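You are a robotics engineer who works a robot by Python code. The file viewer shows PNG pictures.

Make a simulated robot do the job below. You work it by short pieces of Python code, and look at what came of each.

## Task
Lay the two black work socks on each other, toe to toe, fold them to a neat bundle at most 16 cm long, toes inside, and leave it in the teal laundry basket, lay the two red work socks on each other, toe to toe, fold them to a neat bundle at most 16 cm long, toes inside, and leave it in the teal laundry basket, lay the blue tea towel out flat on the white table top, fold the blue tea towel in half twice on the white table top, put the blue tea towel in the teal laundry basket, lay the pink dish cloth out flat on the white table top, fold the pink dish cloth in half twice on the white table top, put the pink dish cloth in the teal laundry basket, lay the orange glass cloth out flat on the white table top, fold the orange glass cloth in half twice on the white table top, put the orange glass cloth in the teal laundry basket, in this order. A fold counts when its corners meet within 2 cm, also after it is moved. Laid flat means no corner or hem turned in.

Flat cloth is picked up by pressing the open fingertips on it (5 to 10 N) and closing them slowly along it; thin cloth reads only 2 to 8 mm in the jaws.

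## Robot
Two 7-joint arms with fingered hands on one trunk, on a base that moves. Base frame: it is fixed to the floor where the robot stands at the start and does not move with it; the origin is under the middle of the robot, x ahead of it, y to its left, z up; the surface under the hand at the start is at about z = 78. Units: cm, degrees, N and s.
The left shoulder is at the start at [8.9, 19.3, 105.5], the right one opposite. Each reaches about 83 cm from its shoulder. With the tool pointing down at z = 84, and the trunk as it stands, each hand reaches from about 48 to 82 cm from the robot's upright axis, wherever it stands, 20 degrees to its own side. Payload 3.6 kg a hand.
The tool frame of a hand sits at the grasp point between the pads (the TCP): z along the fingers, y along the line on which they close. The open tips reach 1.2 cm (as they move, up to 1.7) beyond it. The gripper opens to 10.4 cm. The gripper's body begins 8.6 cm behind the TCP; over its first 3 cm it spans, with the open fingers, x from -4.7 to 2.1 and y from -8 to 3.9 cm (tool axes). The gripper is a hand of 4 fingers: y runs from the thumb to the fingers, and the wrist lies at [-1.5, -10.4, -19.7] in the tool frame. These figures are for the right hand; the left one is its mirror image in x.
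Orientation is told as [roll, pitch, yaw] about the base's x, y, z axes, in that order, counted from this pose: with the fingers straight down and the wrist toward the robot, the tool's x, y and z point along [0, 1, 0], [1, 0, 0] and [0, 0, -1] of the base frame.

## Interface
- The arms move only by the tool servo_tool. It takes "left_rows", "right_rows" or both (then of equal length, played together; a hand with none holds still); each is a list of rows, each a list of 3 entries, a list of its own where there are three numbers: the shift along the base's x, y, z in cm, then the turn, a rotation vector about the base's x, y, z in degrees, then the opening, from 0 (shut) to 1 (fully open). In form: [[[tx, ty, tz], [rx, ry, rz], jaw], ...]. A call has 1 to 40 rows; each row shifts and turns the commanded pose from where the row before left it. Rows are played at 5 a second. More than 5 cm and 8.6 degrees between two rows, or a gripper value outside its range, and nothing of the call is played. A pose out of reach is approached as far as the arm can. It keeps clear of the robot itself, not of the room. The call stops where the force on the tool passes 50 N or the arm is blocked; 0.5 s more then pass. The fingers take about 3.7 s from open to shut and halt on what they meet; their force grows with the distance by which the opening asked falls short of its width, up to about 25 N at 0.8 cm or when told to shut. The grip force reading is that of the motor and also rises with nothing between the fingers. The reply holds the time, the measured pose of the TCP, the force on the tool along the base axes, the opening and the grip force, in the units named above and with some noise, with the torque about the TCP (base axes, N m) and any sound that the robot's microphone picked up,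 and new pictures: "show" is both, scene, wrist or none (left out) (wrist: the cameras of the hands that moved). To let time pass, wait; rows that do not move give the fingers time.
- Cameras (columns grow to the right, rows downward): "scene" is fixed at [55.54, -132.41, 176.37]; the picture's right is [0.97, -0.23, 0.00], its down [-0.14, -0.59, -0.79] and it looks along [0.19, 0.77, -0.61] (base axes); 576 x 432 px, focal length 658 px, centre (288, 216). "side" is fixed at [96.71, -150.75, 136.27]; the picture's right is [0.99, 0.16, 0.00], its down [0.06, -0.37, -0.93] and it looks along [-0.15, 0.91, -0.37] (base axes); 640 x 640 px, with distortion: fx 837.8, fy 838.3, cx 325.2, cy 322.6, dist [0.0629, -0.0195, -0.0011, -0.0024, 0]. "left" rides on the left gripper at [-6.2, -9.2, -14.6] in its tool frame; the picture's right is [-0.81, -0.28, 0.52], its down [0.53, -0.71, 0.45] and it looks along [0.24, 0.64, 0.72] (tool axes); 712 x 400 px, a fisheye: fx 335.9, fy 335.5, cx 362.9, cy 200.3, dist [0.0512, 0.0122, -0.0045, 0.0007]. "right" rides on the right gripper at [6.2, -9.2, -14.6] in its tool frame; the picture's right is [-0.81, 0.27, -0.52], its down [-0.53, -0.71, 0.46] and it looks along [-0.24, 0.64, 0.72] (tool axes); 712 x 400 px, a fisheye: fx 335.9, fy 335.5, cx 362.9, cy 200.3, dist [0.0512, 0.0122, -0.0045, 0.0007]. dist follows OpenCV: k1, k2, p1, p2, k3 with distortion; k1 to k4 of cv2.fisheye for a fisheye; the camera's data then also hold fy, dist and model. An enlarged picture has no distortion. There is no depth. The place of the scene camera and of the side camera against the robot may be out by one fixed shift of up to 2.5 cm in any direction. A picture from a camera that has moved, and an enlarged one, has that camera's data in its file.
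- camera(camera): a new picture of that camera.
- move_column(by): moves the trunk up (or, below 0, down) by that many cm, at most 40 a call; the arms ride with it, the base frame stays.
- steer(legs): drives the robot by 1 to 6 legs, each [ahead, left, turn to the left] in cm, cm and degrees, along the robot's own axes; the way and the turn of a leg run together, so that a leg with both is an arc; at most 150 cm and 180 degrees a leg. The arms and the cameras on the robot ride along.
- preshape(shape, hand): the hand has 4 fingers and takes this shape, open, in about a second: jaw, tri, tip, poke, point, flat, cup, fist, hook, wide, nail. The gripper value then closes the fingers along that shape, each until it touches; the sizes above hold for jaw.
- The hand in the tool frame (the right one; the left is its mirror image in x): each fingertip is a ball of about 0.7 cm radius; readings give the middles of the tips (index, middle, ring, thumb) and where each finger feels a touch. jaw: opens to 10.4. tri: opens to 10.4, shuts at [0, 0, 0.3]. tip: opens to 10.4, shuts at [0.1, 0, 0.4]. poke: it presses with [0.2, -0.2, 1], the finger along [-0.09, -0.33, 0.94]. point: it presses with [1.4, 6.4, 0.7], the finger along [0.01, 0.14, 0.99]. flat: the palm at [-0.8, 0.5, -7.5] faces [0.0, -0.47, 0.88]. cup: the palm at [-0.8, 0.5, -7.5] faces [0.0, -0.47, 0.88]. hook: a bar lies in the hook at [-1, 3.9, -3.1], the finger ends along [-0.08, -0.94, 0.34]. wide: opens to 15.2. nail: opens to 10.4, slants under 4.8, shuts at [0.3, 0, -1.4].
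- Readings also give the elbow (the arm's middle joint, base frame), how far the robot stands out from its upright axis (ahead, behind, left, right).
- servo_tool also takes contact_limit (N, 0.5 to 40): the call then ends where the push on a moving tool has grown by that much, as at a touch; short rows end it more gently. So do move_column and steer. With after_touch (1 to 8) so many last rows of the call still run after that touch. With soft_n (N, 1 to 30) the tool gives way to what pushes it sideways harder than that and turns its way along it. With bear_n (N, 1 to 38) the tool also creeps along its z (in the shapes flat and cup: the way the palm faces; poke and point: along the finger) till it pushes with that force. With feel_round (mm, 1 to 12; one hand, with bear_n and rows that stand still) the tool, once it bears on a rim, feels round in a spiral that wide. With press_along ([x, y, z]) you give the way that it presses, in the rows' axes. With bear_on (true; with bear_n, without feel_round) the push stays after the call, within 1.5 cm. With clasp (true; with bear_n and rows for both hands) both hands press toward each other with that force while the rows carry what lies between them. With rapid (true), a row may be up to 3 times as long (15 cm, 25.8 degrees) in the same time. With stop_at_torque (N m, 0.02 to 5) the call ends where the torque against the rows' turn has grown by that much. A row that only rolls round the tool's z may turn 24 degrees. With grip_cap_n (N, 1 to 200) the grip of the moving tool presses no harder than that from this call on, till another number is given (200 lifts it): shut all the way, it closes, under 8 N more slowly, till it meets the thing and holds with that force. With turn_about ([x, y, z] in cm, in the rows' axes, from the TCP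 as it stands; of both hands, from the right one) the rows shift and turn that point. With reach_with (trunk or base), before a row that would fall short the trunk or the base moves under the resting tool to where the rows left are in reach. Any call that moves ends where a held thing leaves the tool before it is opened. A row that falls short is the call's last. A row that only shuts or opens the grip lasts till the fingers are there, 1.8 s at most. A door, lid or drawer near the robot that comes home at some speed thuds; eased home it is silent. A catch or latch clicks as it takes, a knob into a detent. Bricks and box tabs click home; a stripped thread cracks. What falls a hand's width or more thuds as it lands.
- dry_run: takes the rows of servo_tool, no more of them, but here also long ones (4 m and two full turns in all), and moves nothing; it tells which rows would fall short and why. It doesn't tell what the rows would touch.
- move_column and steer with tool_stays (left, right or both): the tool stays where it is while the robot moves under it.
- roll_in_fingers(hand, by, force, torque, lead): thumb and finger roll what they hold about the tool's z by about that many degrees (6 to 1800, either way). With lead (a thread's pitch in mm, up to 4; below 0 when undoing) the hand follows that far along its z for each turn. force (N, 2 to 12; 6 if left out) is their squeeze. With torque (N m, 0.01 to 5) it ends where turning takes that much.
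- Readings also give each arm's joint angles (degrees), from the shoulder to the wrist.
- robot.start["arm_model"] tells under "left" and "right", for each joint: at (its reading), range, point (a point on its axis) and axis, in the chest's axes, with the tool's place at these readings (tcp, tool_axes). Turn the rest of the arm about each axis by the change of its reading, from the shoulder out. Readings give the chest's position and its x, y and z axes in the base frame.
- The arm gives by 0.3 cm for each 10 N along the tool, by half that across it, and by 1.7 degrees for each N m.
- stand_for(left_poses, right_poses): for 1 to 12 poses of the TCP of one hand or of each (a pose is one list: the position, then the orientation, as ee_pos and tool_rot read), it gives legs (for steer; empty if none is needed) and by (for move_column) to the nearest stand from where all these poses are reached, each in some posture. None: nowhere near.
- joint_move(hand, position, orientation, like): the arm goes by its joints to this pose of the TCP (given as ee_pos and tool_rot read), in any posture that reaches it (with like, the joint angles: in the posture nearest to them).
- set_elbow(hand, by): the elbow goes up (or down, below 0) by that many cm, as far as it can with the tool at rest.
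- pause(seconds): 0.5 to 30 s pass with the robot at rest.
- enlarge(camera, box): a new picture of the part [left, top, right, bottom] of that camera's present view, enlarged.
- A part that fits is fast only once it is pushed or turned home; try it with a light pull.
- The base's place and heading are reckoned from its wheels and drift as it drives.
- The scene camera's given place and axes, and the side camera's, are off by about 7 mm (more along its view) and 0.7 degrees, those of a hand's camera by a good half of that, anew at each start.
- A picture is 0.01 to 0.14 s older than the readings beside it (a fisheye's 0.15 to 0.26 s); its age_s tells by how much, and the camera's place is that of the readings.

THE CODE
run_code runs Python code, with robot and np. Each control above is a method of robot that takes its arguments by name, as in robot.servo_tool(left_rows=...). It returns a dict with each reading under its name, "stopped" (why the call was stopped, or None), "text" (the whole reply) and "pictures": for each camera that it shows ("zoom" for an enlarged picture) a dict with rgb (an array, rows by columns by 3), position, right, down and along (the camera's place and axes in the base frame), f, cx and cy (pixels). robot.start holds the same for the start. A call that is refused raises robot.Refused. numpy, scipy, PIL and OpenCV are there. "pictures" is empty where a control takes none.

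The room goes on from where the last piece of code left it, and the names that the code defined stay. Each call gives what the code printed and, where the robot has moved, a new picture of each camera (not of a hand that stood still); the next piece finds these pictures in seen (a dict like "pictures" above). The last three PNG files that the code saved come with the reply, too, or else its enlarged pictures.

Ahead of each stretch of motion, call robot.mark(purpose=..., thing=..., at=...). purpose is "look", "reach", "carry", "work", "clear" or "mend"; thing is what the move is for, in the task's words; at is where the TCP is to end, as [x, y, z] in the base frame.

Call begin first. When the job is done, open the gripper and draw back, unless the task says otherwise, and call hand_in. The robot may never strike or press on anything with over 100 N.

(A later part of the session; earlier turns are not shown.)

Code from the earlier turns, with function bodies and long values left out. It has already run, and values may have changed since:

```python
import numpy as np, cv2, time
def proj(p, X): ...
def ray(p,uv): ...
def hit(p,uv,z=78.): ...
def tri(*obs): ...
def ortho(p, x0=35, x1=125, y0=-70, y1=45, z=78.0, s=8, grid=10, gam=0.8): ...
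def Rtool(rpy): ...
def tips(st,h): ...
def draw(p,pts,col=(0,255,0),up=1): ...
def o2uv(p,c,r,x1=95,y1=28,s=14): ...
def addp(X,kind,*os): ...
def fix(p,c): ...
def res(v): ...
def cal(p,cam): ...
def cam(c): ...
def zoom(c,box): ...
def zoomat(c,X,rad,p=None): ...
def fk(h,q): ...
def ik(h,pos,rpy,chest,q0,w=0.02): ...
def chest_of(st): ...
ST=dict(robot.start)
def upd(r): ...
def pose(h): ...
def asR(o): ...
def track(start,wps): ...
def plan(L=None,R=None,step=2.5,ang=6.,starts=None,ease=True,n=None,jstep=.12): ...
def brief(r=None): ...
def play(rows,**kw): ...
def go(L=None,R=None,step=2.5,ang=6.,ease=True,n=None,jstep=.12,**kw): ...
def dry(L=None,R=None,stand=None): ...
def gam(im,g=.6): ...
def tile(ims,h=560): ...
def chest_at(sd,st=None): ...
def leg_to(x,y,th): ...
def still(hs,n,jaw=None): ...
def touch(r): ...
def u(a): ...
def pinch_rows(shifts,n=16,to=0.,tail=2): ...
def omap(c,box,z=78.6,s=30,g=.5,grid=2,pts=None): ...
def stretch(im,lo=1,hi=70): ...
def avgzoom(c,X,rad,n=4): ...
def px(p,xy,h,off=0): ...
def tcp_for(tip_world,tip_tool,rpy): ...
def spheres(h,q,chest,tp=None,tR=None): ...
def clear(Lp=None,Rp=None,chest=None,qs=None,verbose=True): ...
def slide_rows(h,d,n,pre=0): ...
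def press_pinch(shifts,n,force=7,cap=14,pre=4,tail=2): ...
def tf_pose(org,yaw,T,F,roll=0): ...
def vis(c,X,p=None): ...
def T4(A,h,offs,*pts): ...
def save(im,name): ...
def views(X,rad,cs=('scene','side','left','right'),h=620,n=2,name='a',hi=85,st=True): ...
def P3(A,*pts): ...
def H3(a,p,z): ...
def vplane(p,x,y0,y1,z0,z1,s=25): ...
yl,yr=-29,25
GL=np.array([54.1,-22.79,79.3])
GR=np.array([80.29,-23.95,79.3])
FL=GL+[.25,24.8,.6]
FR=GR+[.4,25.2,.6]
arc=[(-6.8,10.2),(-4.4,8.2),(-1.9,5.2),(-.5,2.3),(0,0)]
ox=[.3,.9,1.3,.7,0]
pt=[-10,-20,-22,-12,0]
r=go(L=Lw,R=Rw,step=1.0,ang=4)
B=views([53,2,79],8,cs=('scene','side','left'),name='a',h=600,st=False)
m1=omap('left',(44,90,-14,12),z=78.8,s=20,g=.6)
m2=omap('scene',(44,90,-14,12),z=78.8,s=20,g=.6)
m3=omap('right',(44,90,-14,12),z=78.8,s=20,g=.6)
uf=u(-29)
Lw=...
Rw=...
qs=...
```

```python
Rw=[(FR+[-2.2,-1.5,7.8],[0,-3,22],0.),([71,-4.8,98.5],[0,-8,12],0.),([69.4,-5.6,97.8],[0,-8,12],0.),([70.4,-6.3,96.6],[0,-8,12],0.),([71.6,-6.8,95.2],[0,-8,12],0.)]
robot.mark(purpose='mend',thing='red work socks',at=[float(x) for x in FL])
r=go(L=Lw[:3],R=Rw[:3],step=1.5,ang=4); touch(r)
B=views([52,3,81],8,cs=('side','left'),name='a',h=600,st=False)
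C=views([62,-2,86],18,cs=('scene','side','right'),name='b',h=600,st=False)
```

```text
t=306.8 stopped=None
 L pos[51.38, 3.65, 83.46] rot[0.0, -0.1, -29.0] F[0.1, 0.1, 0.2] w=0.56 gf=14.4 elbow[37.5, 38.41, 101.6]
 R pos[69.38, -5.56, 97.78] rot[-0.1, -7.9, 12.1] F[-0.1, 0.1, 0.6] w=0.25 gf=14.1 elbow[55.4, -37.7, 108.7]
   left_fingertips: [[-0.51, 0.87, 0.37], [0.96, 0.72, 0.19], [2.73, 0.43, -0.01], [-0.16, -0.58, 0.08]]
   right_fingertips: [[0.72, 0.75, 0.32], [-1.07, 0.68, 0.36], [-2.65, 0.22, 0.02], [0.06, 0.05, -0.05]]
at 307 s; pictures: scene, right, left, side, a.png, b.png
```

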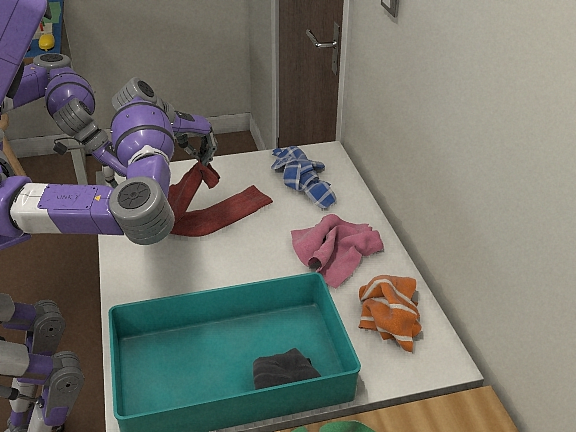

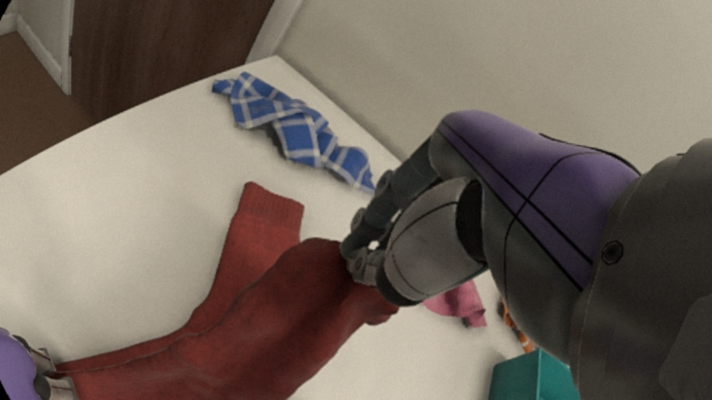

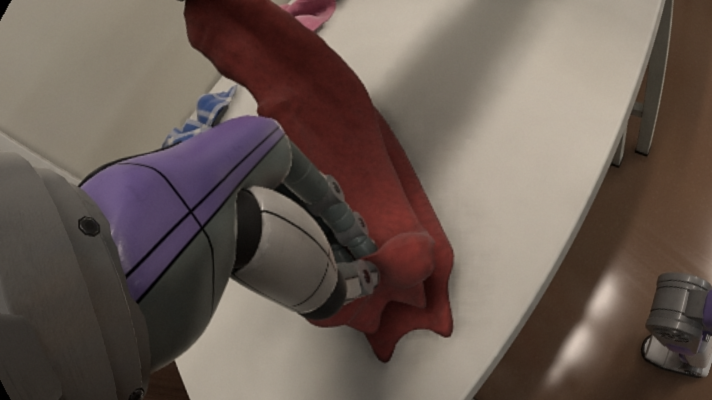

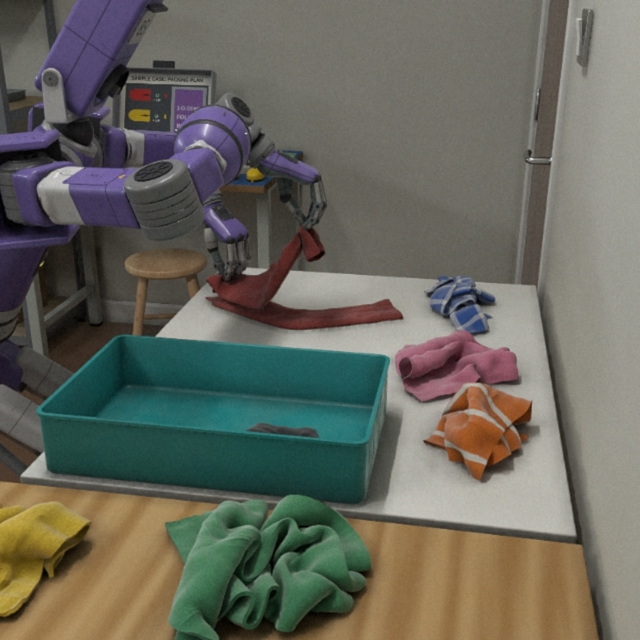

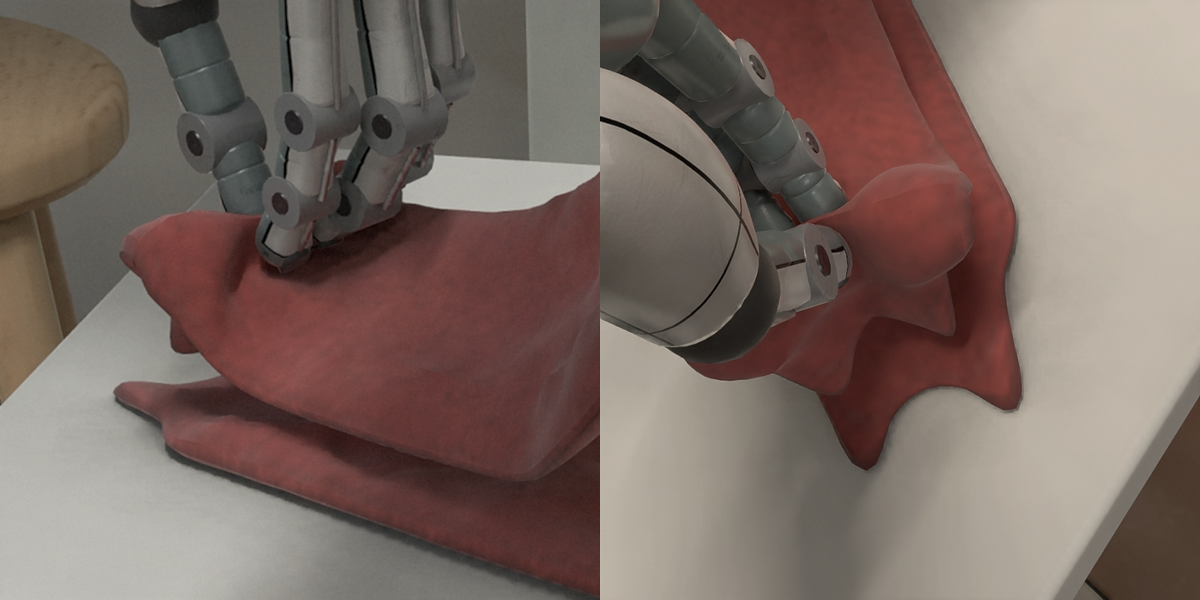

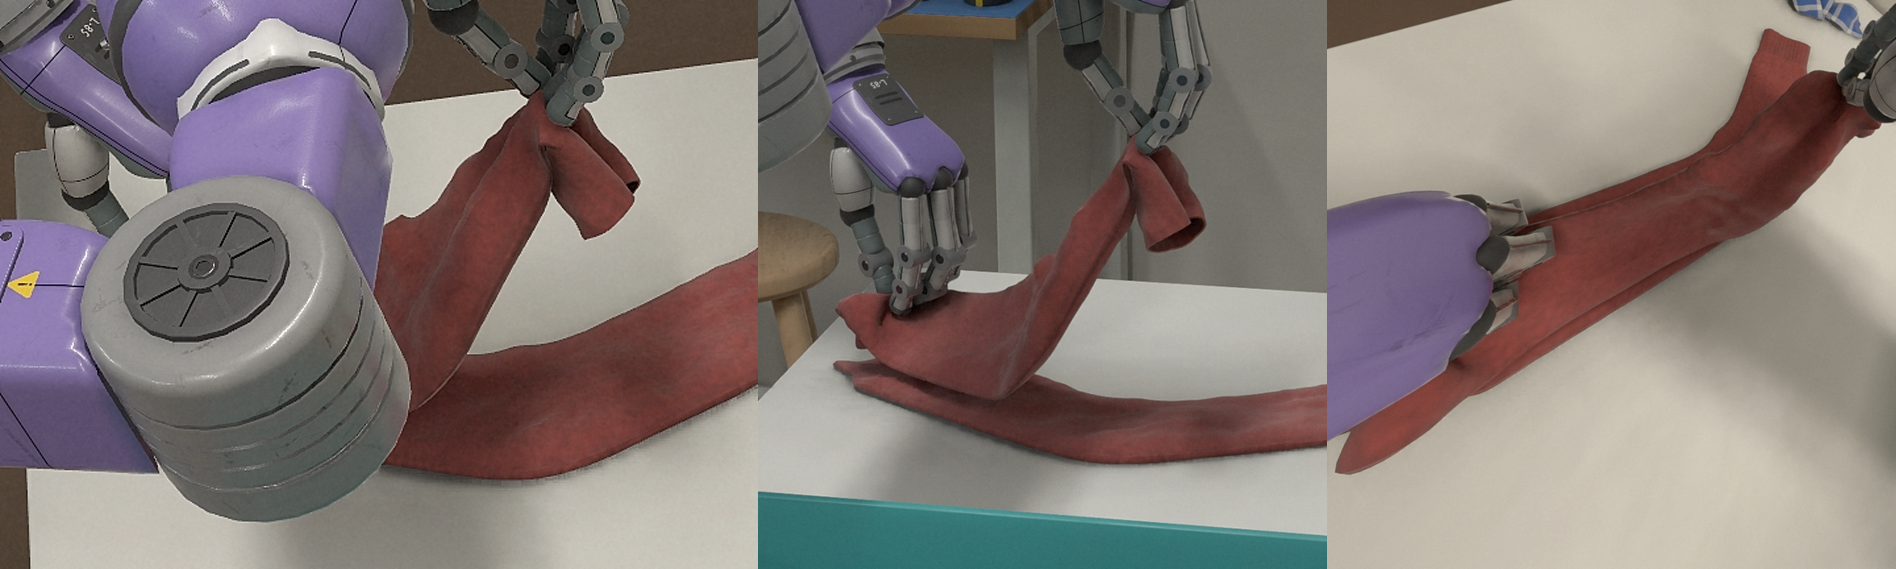

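```python
Lw2=[(FL-uf*3.6+[0,0,2.6],[0,0,yl],0.),(FL-uf*1.6+[0,0,1.3],[0,0,yl],0.),(FL-uf*.2,[0,0,yl],0.)]
Rw2=[([69.6,-5.9,97.2],[0,-8,12],0.),([71.0,-6.8,95.8],[0,-8,12],0.),([73.2,-6.8,93.6],[0,-10,14],0.)]
r=go(L=Lw2,R=Rw2,step=.8,ang=4); touch(r)
B=views([52,3,80],8,cs=('side','left'),name='a',h=600,st=False)
C=views([64,-3,84],16,cs=('scene','side','left','right'),name='b',h=600,st=False)
```

```text
t=309.4 stopped=None
 L pos[54.15, 2.13, 79.98] rot[0.0, -0.1, -29.0] F[-0.2, 0.2, 0.1] w=0.56 gf=14.4 elbow[39.1, 36.7, 99.6]
 R pos[73.23, -6.86, 93.56] rot[-0.4, -9.8, 13.9] F[-0.1, -0.4, 0.6] w=0.25 gf=14.4 elbow[54.7, -39.4, 106.3]
   left_fingertips: [[-0.51, 0.87, 0.37], [0.96, 0.72, 0.19], [2.73, 0.43, -0.01], [-0.16, -0.58, 0.08]]
   right_fingertips: [[0.72, 0.75, 0.32], [-1.07, 0.68, 0.36], [-2.65, 0.22, 0.02], [0.06, 0.05, -0.05]]
at 310 s; pictures: scene, right, left, side, a.png, b.png
```

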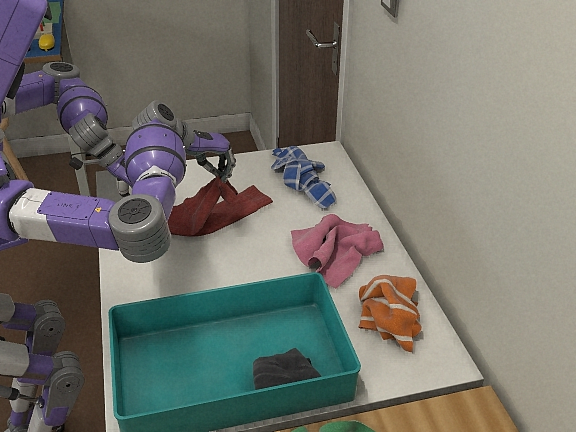

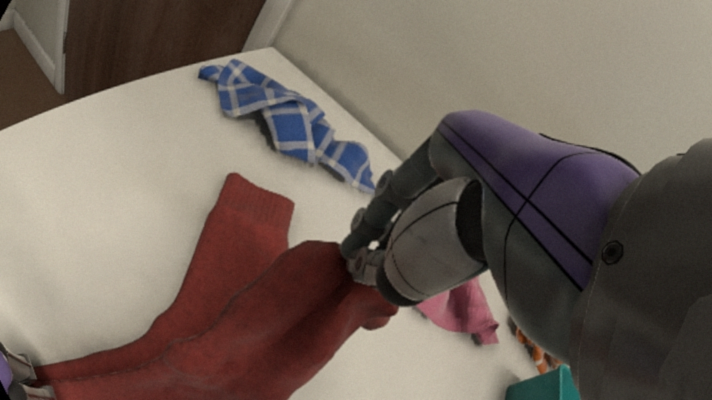

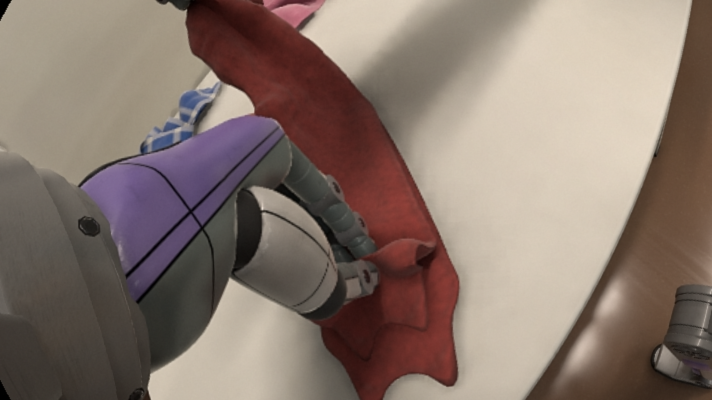

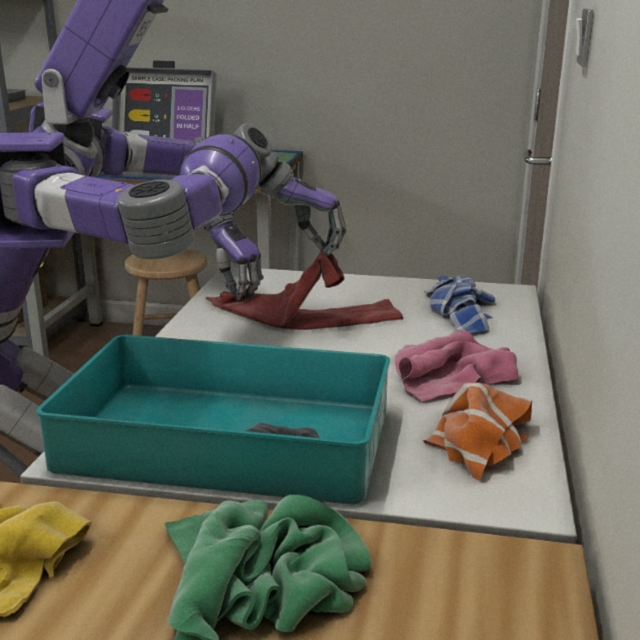

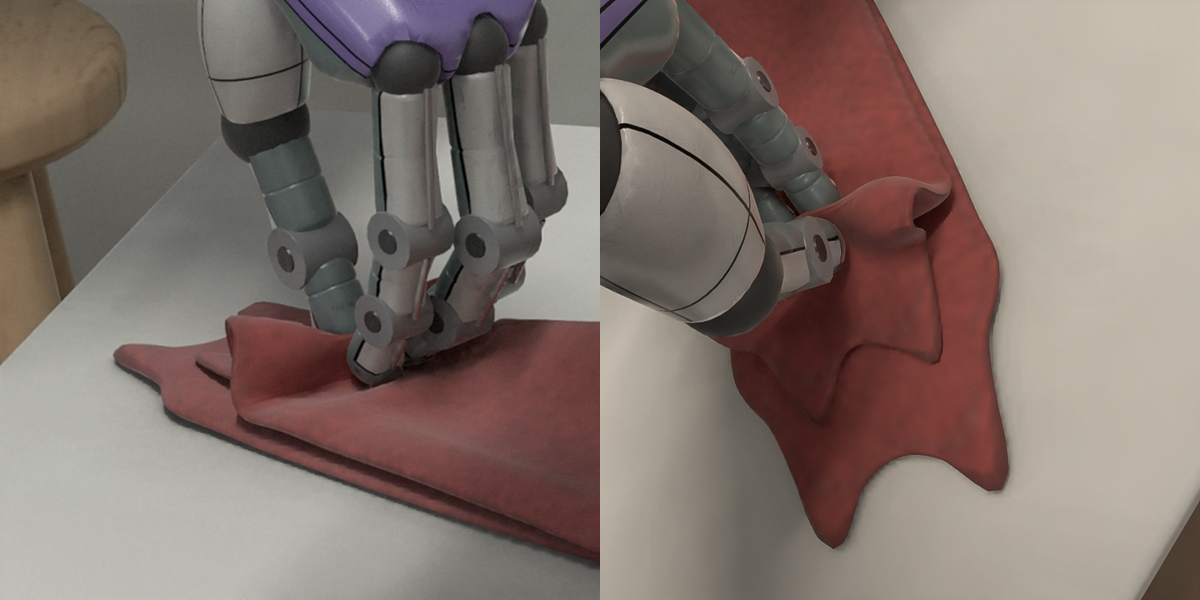

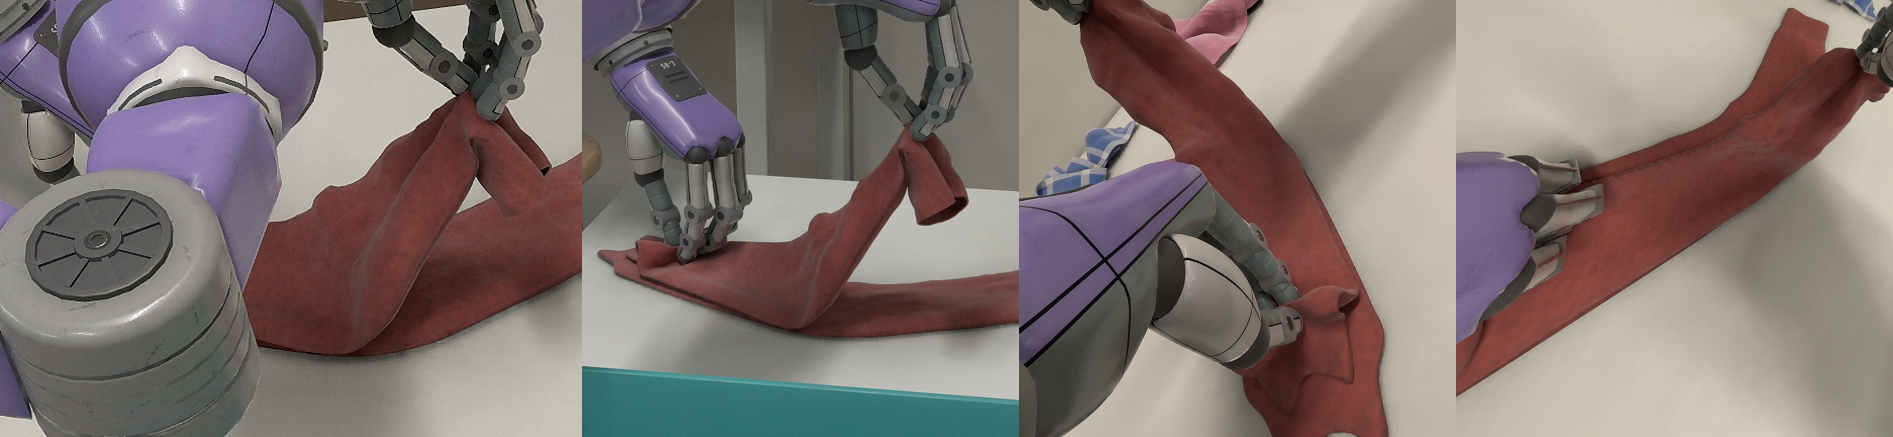

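```python
Rw3=[([76.0,-6.0,90.3],[0,-16,18],0.),([78.6,-2.6,87.6],[0,-24,23],0.),([80.9,.6,85.2],[0,-26,25],0.),([81.6,1.3,82.8],[0,-18,25],0.),(FR,[0,0,25],0.)]
print(dry(None,Rw3))
robot.mark(purpose='carry',thing='red work socks',at=[float(x) for x in FR])
r=go(R=Rw3,step=1.0,ang=5); touch(r)
m1=omap('left',(44,90,-14,12),z=78.8,s=20,g=.6); m2=omap('scene',(44,90,-14,12),z=78.8,s=20,g=.6); m3=omap('right',(44,90,-14,12),z=78.8,s=20,g=.6)
save(tile([m1,m2,m3],920),'a')
C=views([82,1,79],8,cs=('scene','side','right'),name='b',h=600,st=False)
```

```text
every row is in reach
right fingertips at the last pose, as now bent (base frame): [[81.1, 2.2, 79.6], [81.7, 0.6, 79.6], [82.0, -1.0, 79.9], [80.7, 1.3, 79.9]]
t=313.4 stopped=stopped in row 18 (right hand): the held thing left the tool; the commanded pose is now the measured one
 L pos[54.16, 2.12, 79.97] rot[0.0, -0.1, -29.0] F[-0.3, 0.1, 0.4] w=0.56 gf=13.9 elbow[39.0, 36.7, 99.7]
 R pos[81.56, 1.26, 83.3] rot[0.3, -20.0, 25.0] F[-0.5, -0.8, 1.0] w=0.0 gf=8.9 elbow[56.7, -34.1, 100.3]
   left_fingertips: [[-0.51, 0.87, 0.37], [0.96, 0.72, 0.19], [2.73, 0.43, -0.01], [-0.16, -0.58, 0.08]]
   right_fingertips: [[0.71, 0.58, 0.49], [-1.12, 0.39, 0.37], [-2.65, 0.22, 0.02], [-0.19, -0.47, 0.29]]
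   stopped in row 18 (right hand): the held thing left the tool; the commanded pose is now the measured one
at 314 s; pictures: scene, right, side, a.png, b.png
```

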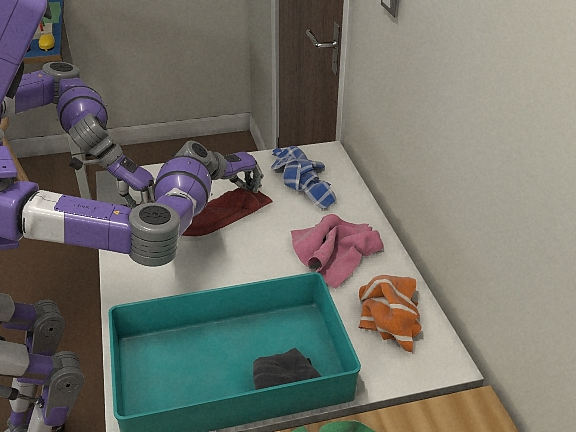

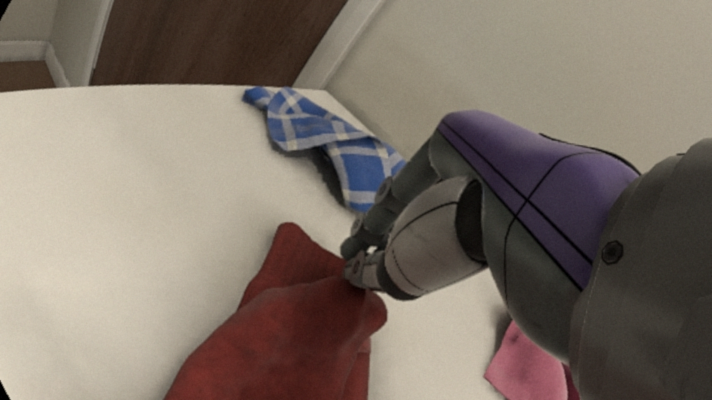

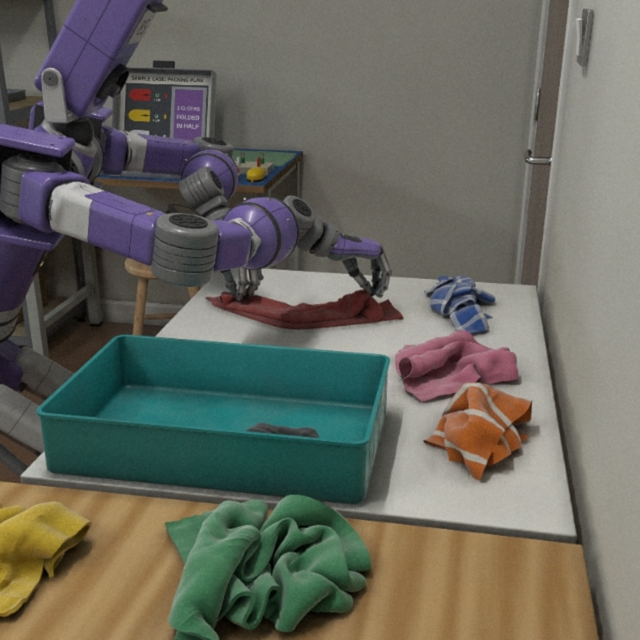

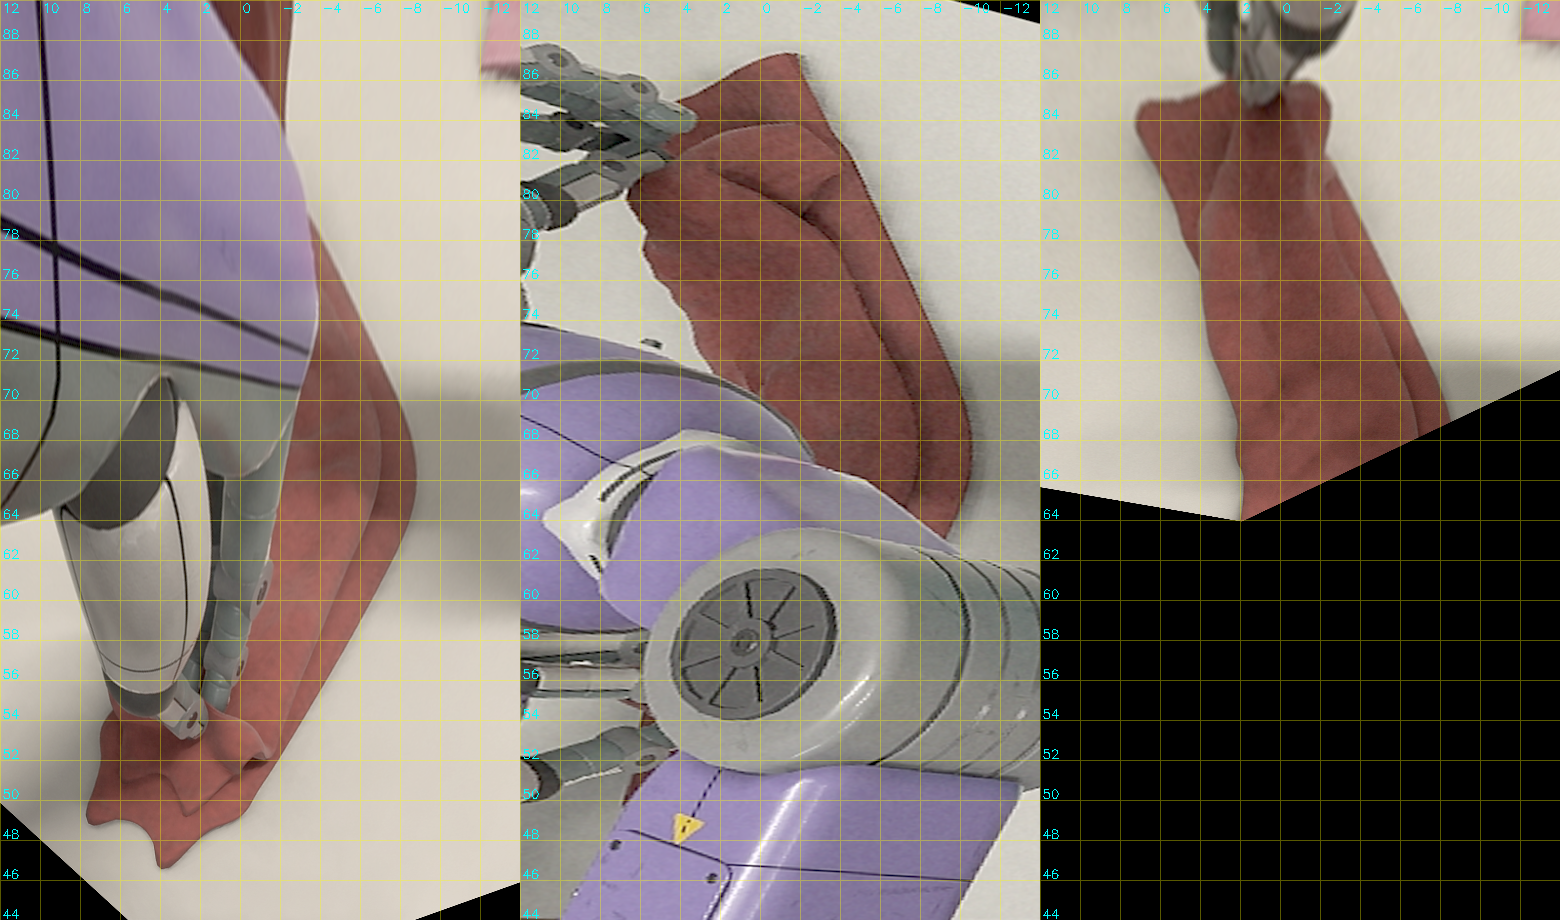

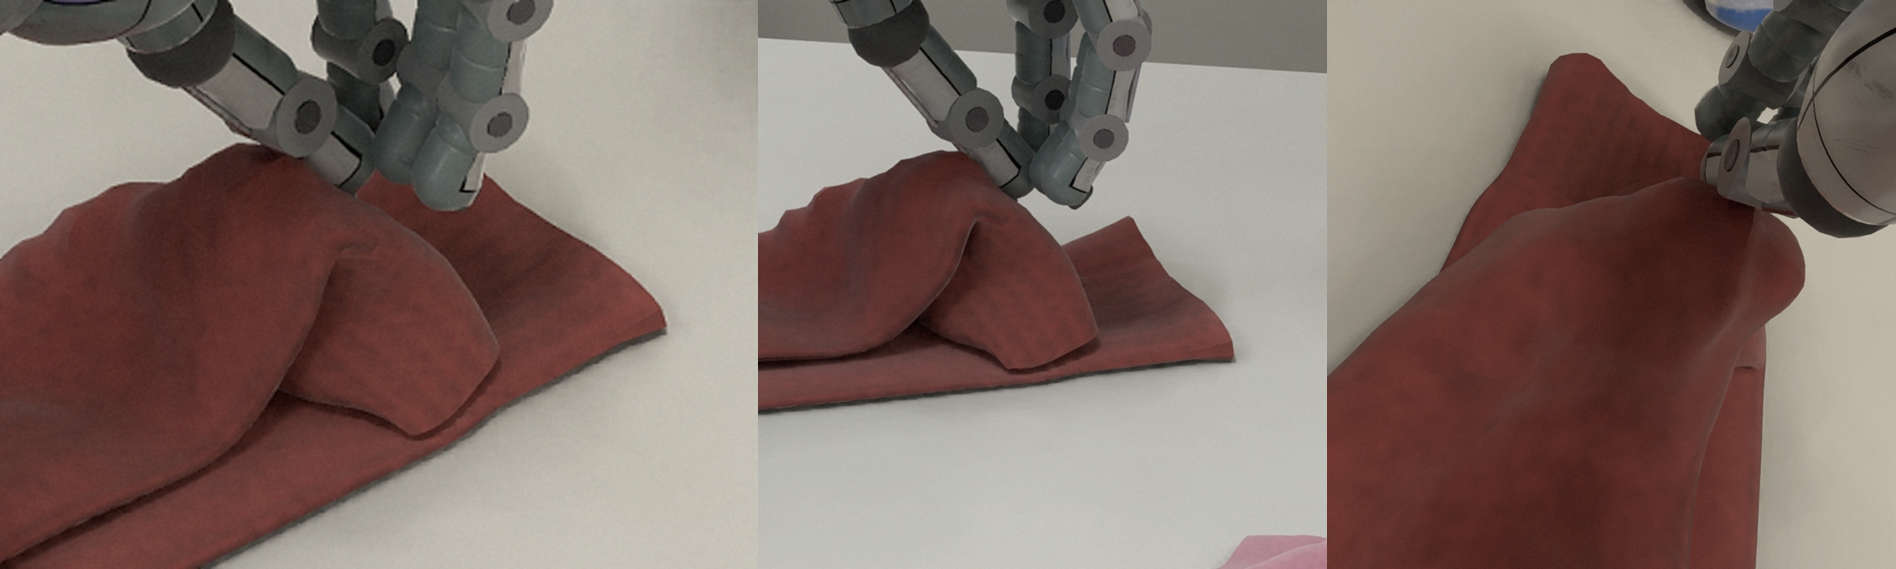

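```python
robot.mark(purpose='clear',thing='red work socks',at=[52,18,94])
pl=np.array([54.16,2.12,79.97])
r=go(L=[(pl-uf*.2+[0,0,-.35],[0,-3,yl],.05),(pl-uf*1.6+[0,0,-.3],[0,-6,yl],.3),(pl-uf*2.4+[0,0,-.2],[0,-6,yl],.38)],step=.3,ang=2,jstep=.04,ease=False); touch(r)
r=go(L=[(pl-uf*2.4+[0,0,4],[0,-4,yl],.4),([53,12,92],[0,0,-15],.4)],R=[([81.3,1.0,88],[0,-14,20],.15),([72,-2,90],[0,-3,2],.6)],step=2.)
m1=omap('left',(44,90,-14,12),z=78.8,s=20,g=.6); m2=omap('scene',(44,90,-14,12),z=78.8,s=20,g=.6); m3=omap('right',(44,90,-14,12),z=78.8,s=20,g=.6)
save(tile([m1,m2,m3],920),'a')
A=views([67,-3,79],21,cs=('side',),name='b',h=900,st=True,hi=70)
```

```text
t=316.3 stopped=None
 L pos[52.06, 3.26, 79.8] rot[-0.1, -6.0, -29.0] F[0.3, 0.0, 1.5] w=4.14 gf=0.0 elbow[35.7, 38.9, 98.3]
 R pos[81.56, 1.25, 83.31] rot[0.3, -20.1, 25.0] F[-0.3, -0.7, 0.7] w=0.0 gf=3.2 elbow[56.7, -34.1, 100.3]
   left_fingertips: [[-0.61, 2.6, 0.41], [1.11, 2.63, 0.44], [2.82, 2.76, 0.01], [0.03, -3.12, 0.37]]
   right_fingertips: [[0.63, 0.55, 0.53], [-1.12, 0.33, 0.33], [-2.72, 0.27, -0.06], [-0.19, -0.47, 0.29]]
t=318.9 stopped=None
 L pos[52.98, 11.98, 91.94] rot[-0.1, 0.1, -15.2] F[-0.1, -0.1, 0.1] w=4.12 gf=0.0 elbow[31.7, 42.2, 106.5]
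 R pos[71.96, -2.07, 90.01] rot[-0.1, -2.8, 2.1] F[0.1, -0.2, 0.2] w=5.89 gf=0.0 elbow[57.7, -32.5, 105.4]
at 319 s; pictures: scene, right, left, side, a.png, b.png
```

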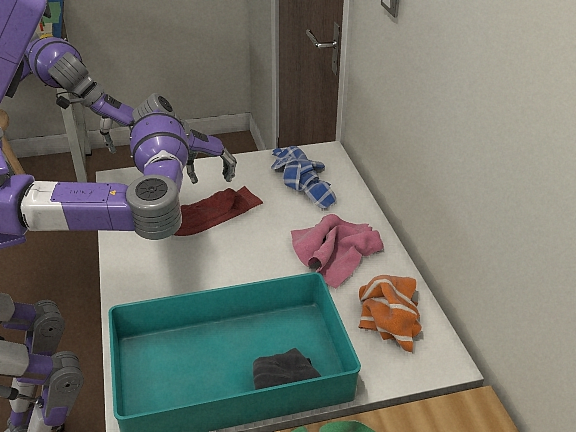

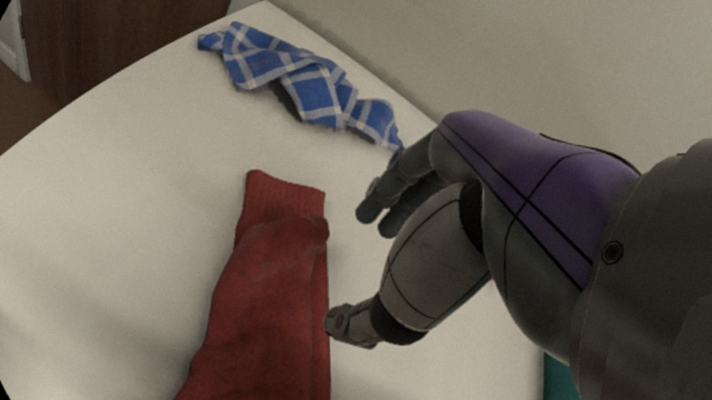

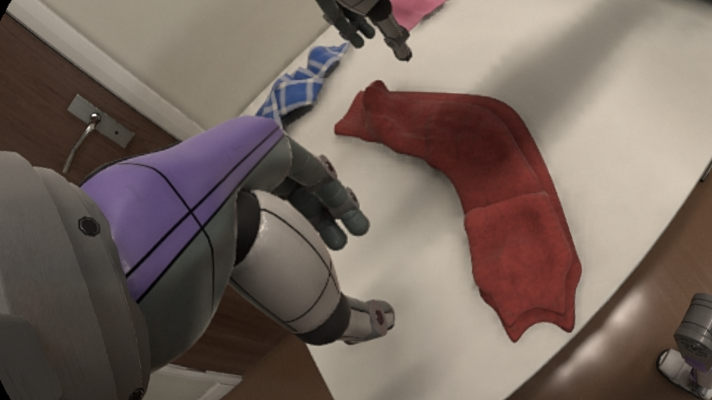

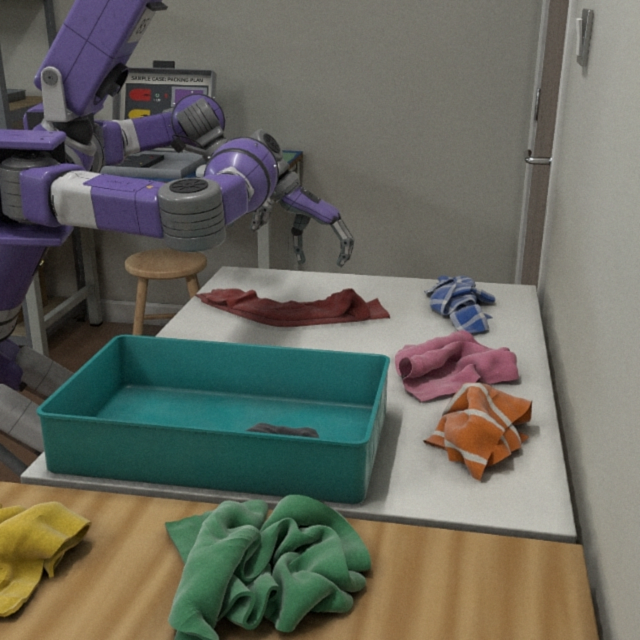

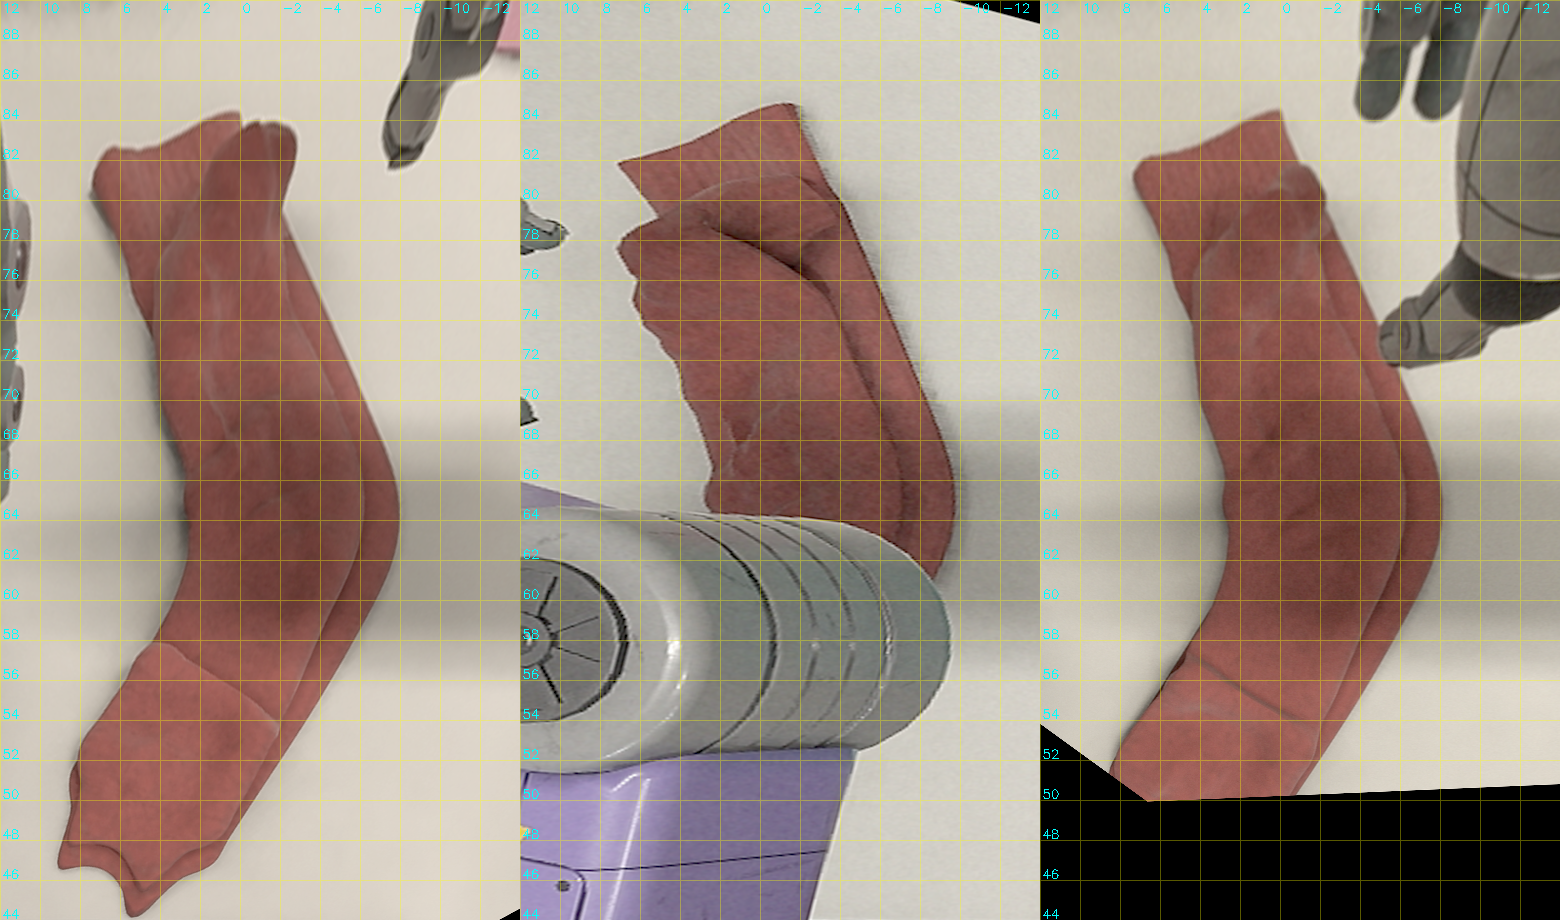

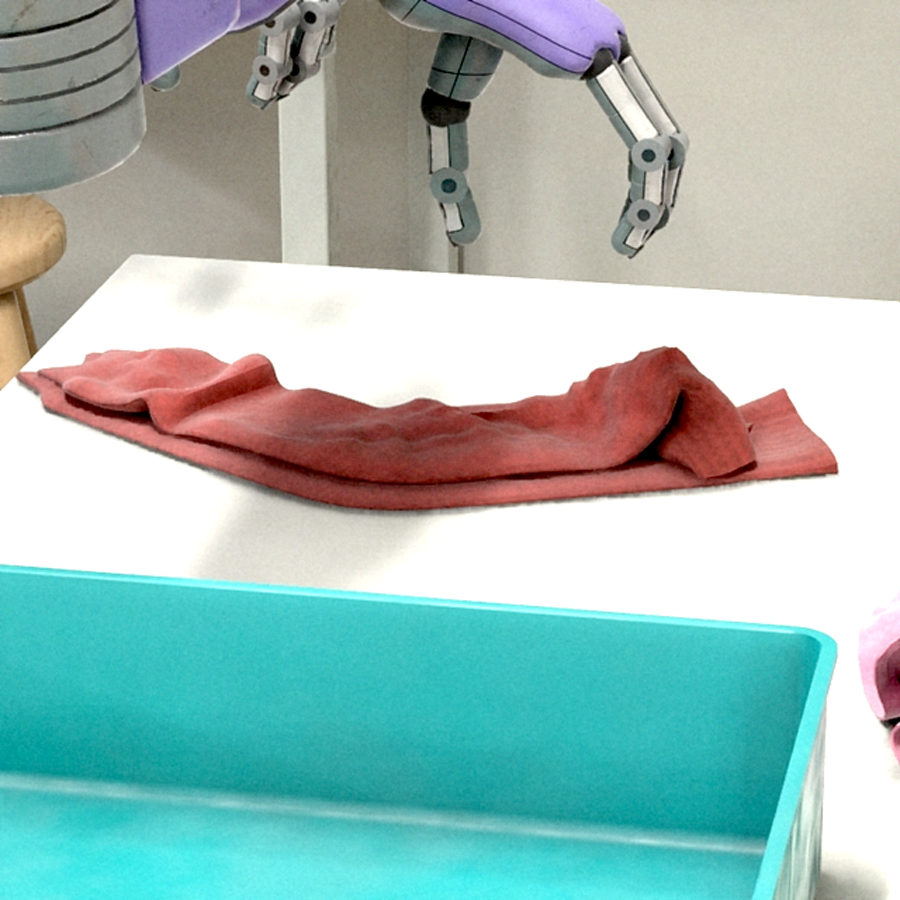

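```python
C1=np.array([61.3,-.3,79.9])
Rw=[(C1+[2,-.5,5],[0,0,-7],.77),(C1,[0,0,-8],.77),(C1+[1,0,8],[0,0,-8],0),([72,0,99],[0,-8,0],0),([82,0,99.5],[0,-10,0],0),([72,0,89],[0,-12,0],0),([63,0,80.5],[0,-16,0],0)]
print(dry(None,Rw)); qs=None
for b in Rw:
    d,Q=clear(([56,24,95],[0,0,-5]),(b[0],b[1]),qs=qs); qs={h:Q[h][0] for h in Q}
print(dry([([56,24,95],[0,0,-5])],None))
```

```text
every row is in reach
right fingertips at the last pose, as now bent (base frame): [[66.7, 0.7, 81.1], [66.8, -1.0, 81.2], [66.8, -2.6, 81.6], [59.4, 0.1, 79.2]]
gap (11.9, 'knuckle', 'cam') lowest (88.8, 'right', 'knuckle') err 0.0 0.0
gap (12.1, 'thumb', 'cam') lowest (84.1, 'right', 'knuckle') err 0.0 0.0
gap (9.2, 'cam', 'cam') lowest (91.4, 'right', 'knuckle') err 0.0 0.0
gap (13.7, 'cam', 'cam') lowest (99.0, 'left', 'knuckle') err 0.0 0.0
gap (16.9, 'knuckle', 'cam') lowest (99.0, 'left', 'knuckle') err 0.0 0.0
gap (11.8, 'knuckle', 'cam') lowest (93.1, 'right', 'knuckle') err 0.0 0.0
gap (13.8, 'thumb', 'cam') lowest (85.0, 'right', 'knuckle') err 0.0 0.0
every row is in reach
left fingertips at the last pose, as now bent (base frame): [[58.7, 23.2, 94.6], [58.9, 24.9, 94.6], [59.0, 26.6, 95.0], [53.1, 24.3, 94.7]]
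at 319 s; pictures: scene, side
```

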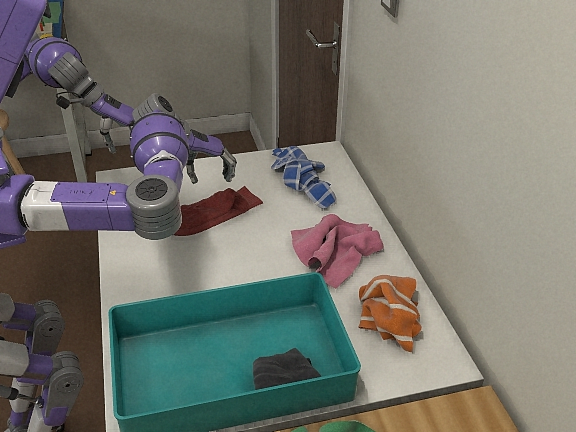

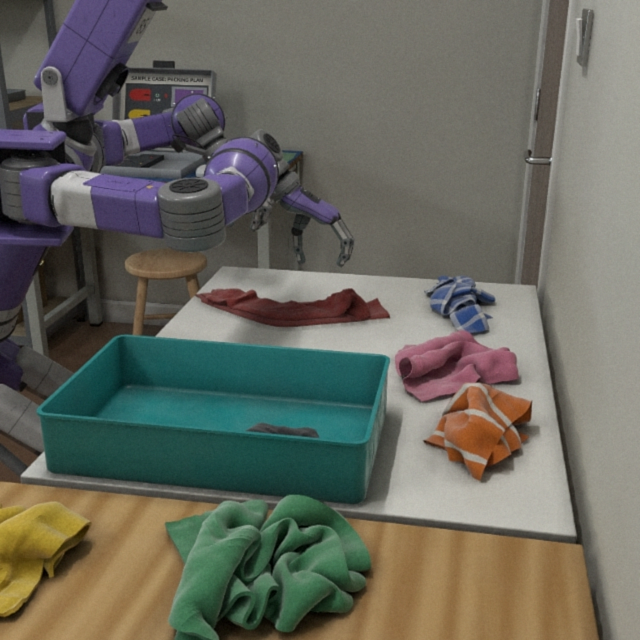

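```python
robot.mark(purpose='reach',thing='red work socks',at=[float(x) for x in C1])
r=go(L=[([56,24,95],[0,0,-5],.4)],R=[(C1+[.3,0,3.5],[0,0,-8],.77)],step=2.2)
r=go(R=[(C1+[0,0,-.1],[0,-.8,-8],.77)],step=.9,contact_limit=6)
r=press_pinch({'right':[0,0,0]},n=16,force=7,cap=15)
print(tips(ST,'right'))
A=views([61,0,81],10,cs=('side','left','right'),name='a',h=600,st=False)
```

```text
t=321.0 stopped=None
 L pos[55.99, 24.08, 95.04] rot[0.3, -0.2, -5.0] F[-0.2, -0.1, 0.1] w=4.12 gf=0.0 elbow[24.5, 44.5, 106.9]
 R pos[61.63, -0.26, 83.4] rot[0.2, -0.1, -8.0] F[0.6, -0.1, 0.1] w=8.19 gf=0.0 elbow[58.7, -28.2, 105.3]
t=323.1 stopped=None
 L pos[55.99, 24.05, 95.03] rot[0.4, -0.2, -5.0] F[-0.2, 0.0, 0.2] w=4.12 gf=0.1 elbow[24.5, 44.5, 106.9]
 R pos[61.33, -0.29, 79.78] rot[-0.2, -0.8, -8.0] F[0.1, 0.0, 0.8] w=8.21 gf=0.1 elbow[58.6, -27.8, 102.99]
t=330.7 stopped=None
 L pos[55.96, 24.03, 95.04] rot[0.4, -0.2, -5.0] F[-0.2, 0.0, 0.0] w=4.12 gf=0.1 elbow[24.5, 44.5, 106.9]
 R pos[61.36, -0.24, 79.38] rot[0.0, -1.1, -8.0] F[1.5, -0.5, 6.6] w=1.78 gf=15.3 elbow[58.6, -27.7, 102.7]
   left_fingertips: [[-0.58, 2.78, 0.36], [1.11, 2.78, 0.39], [2.79, 2.73, -0.02], [-0.03, -2.94, 0.29]]
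   right_fingertips: [[0.64, 1.42, 0.3], [-1.14, 1.67, 0.22], [-2.83, 1.39, 0.06], [0.08, -0.73, -0.03]]
[[ 6.28606955e+01  1.95380650e-01  7.91073157e+01]
 [ 6.28589679e+01 -1.60186963e+00  7.91921003e+01]
 [ 6.23434997e+01 -3.23603390e+00  7.93466955e+01]
 [ 6.06478011e+01 -5.91207608e-02  7.93959803e+01]]
at 331 s; pictures: scene, right, left, side, a.png
```

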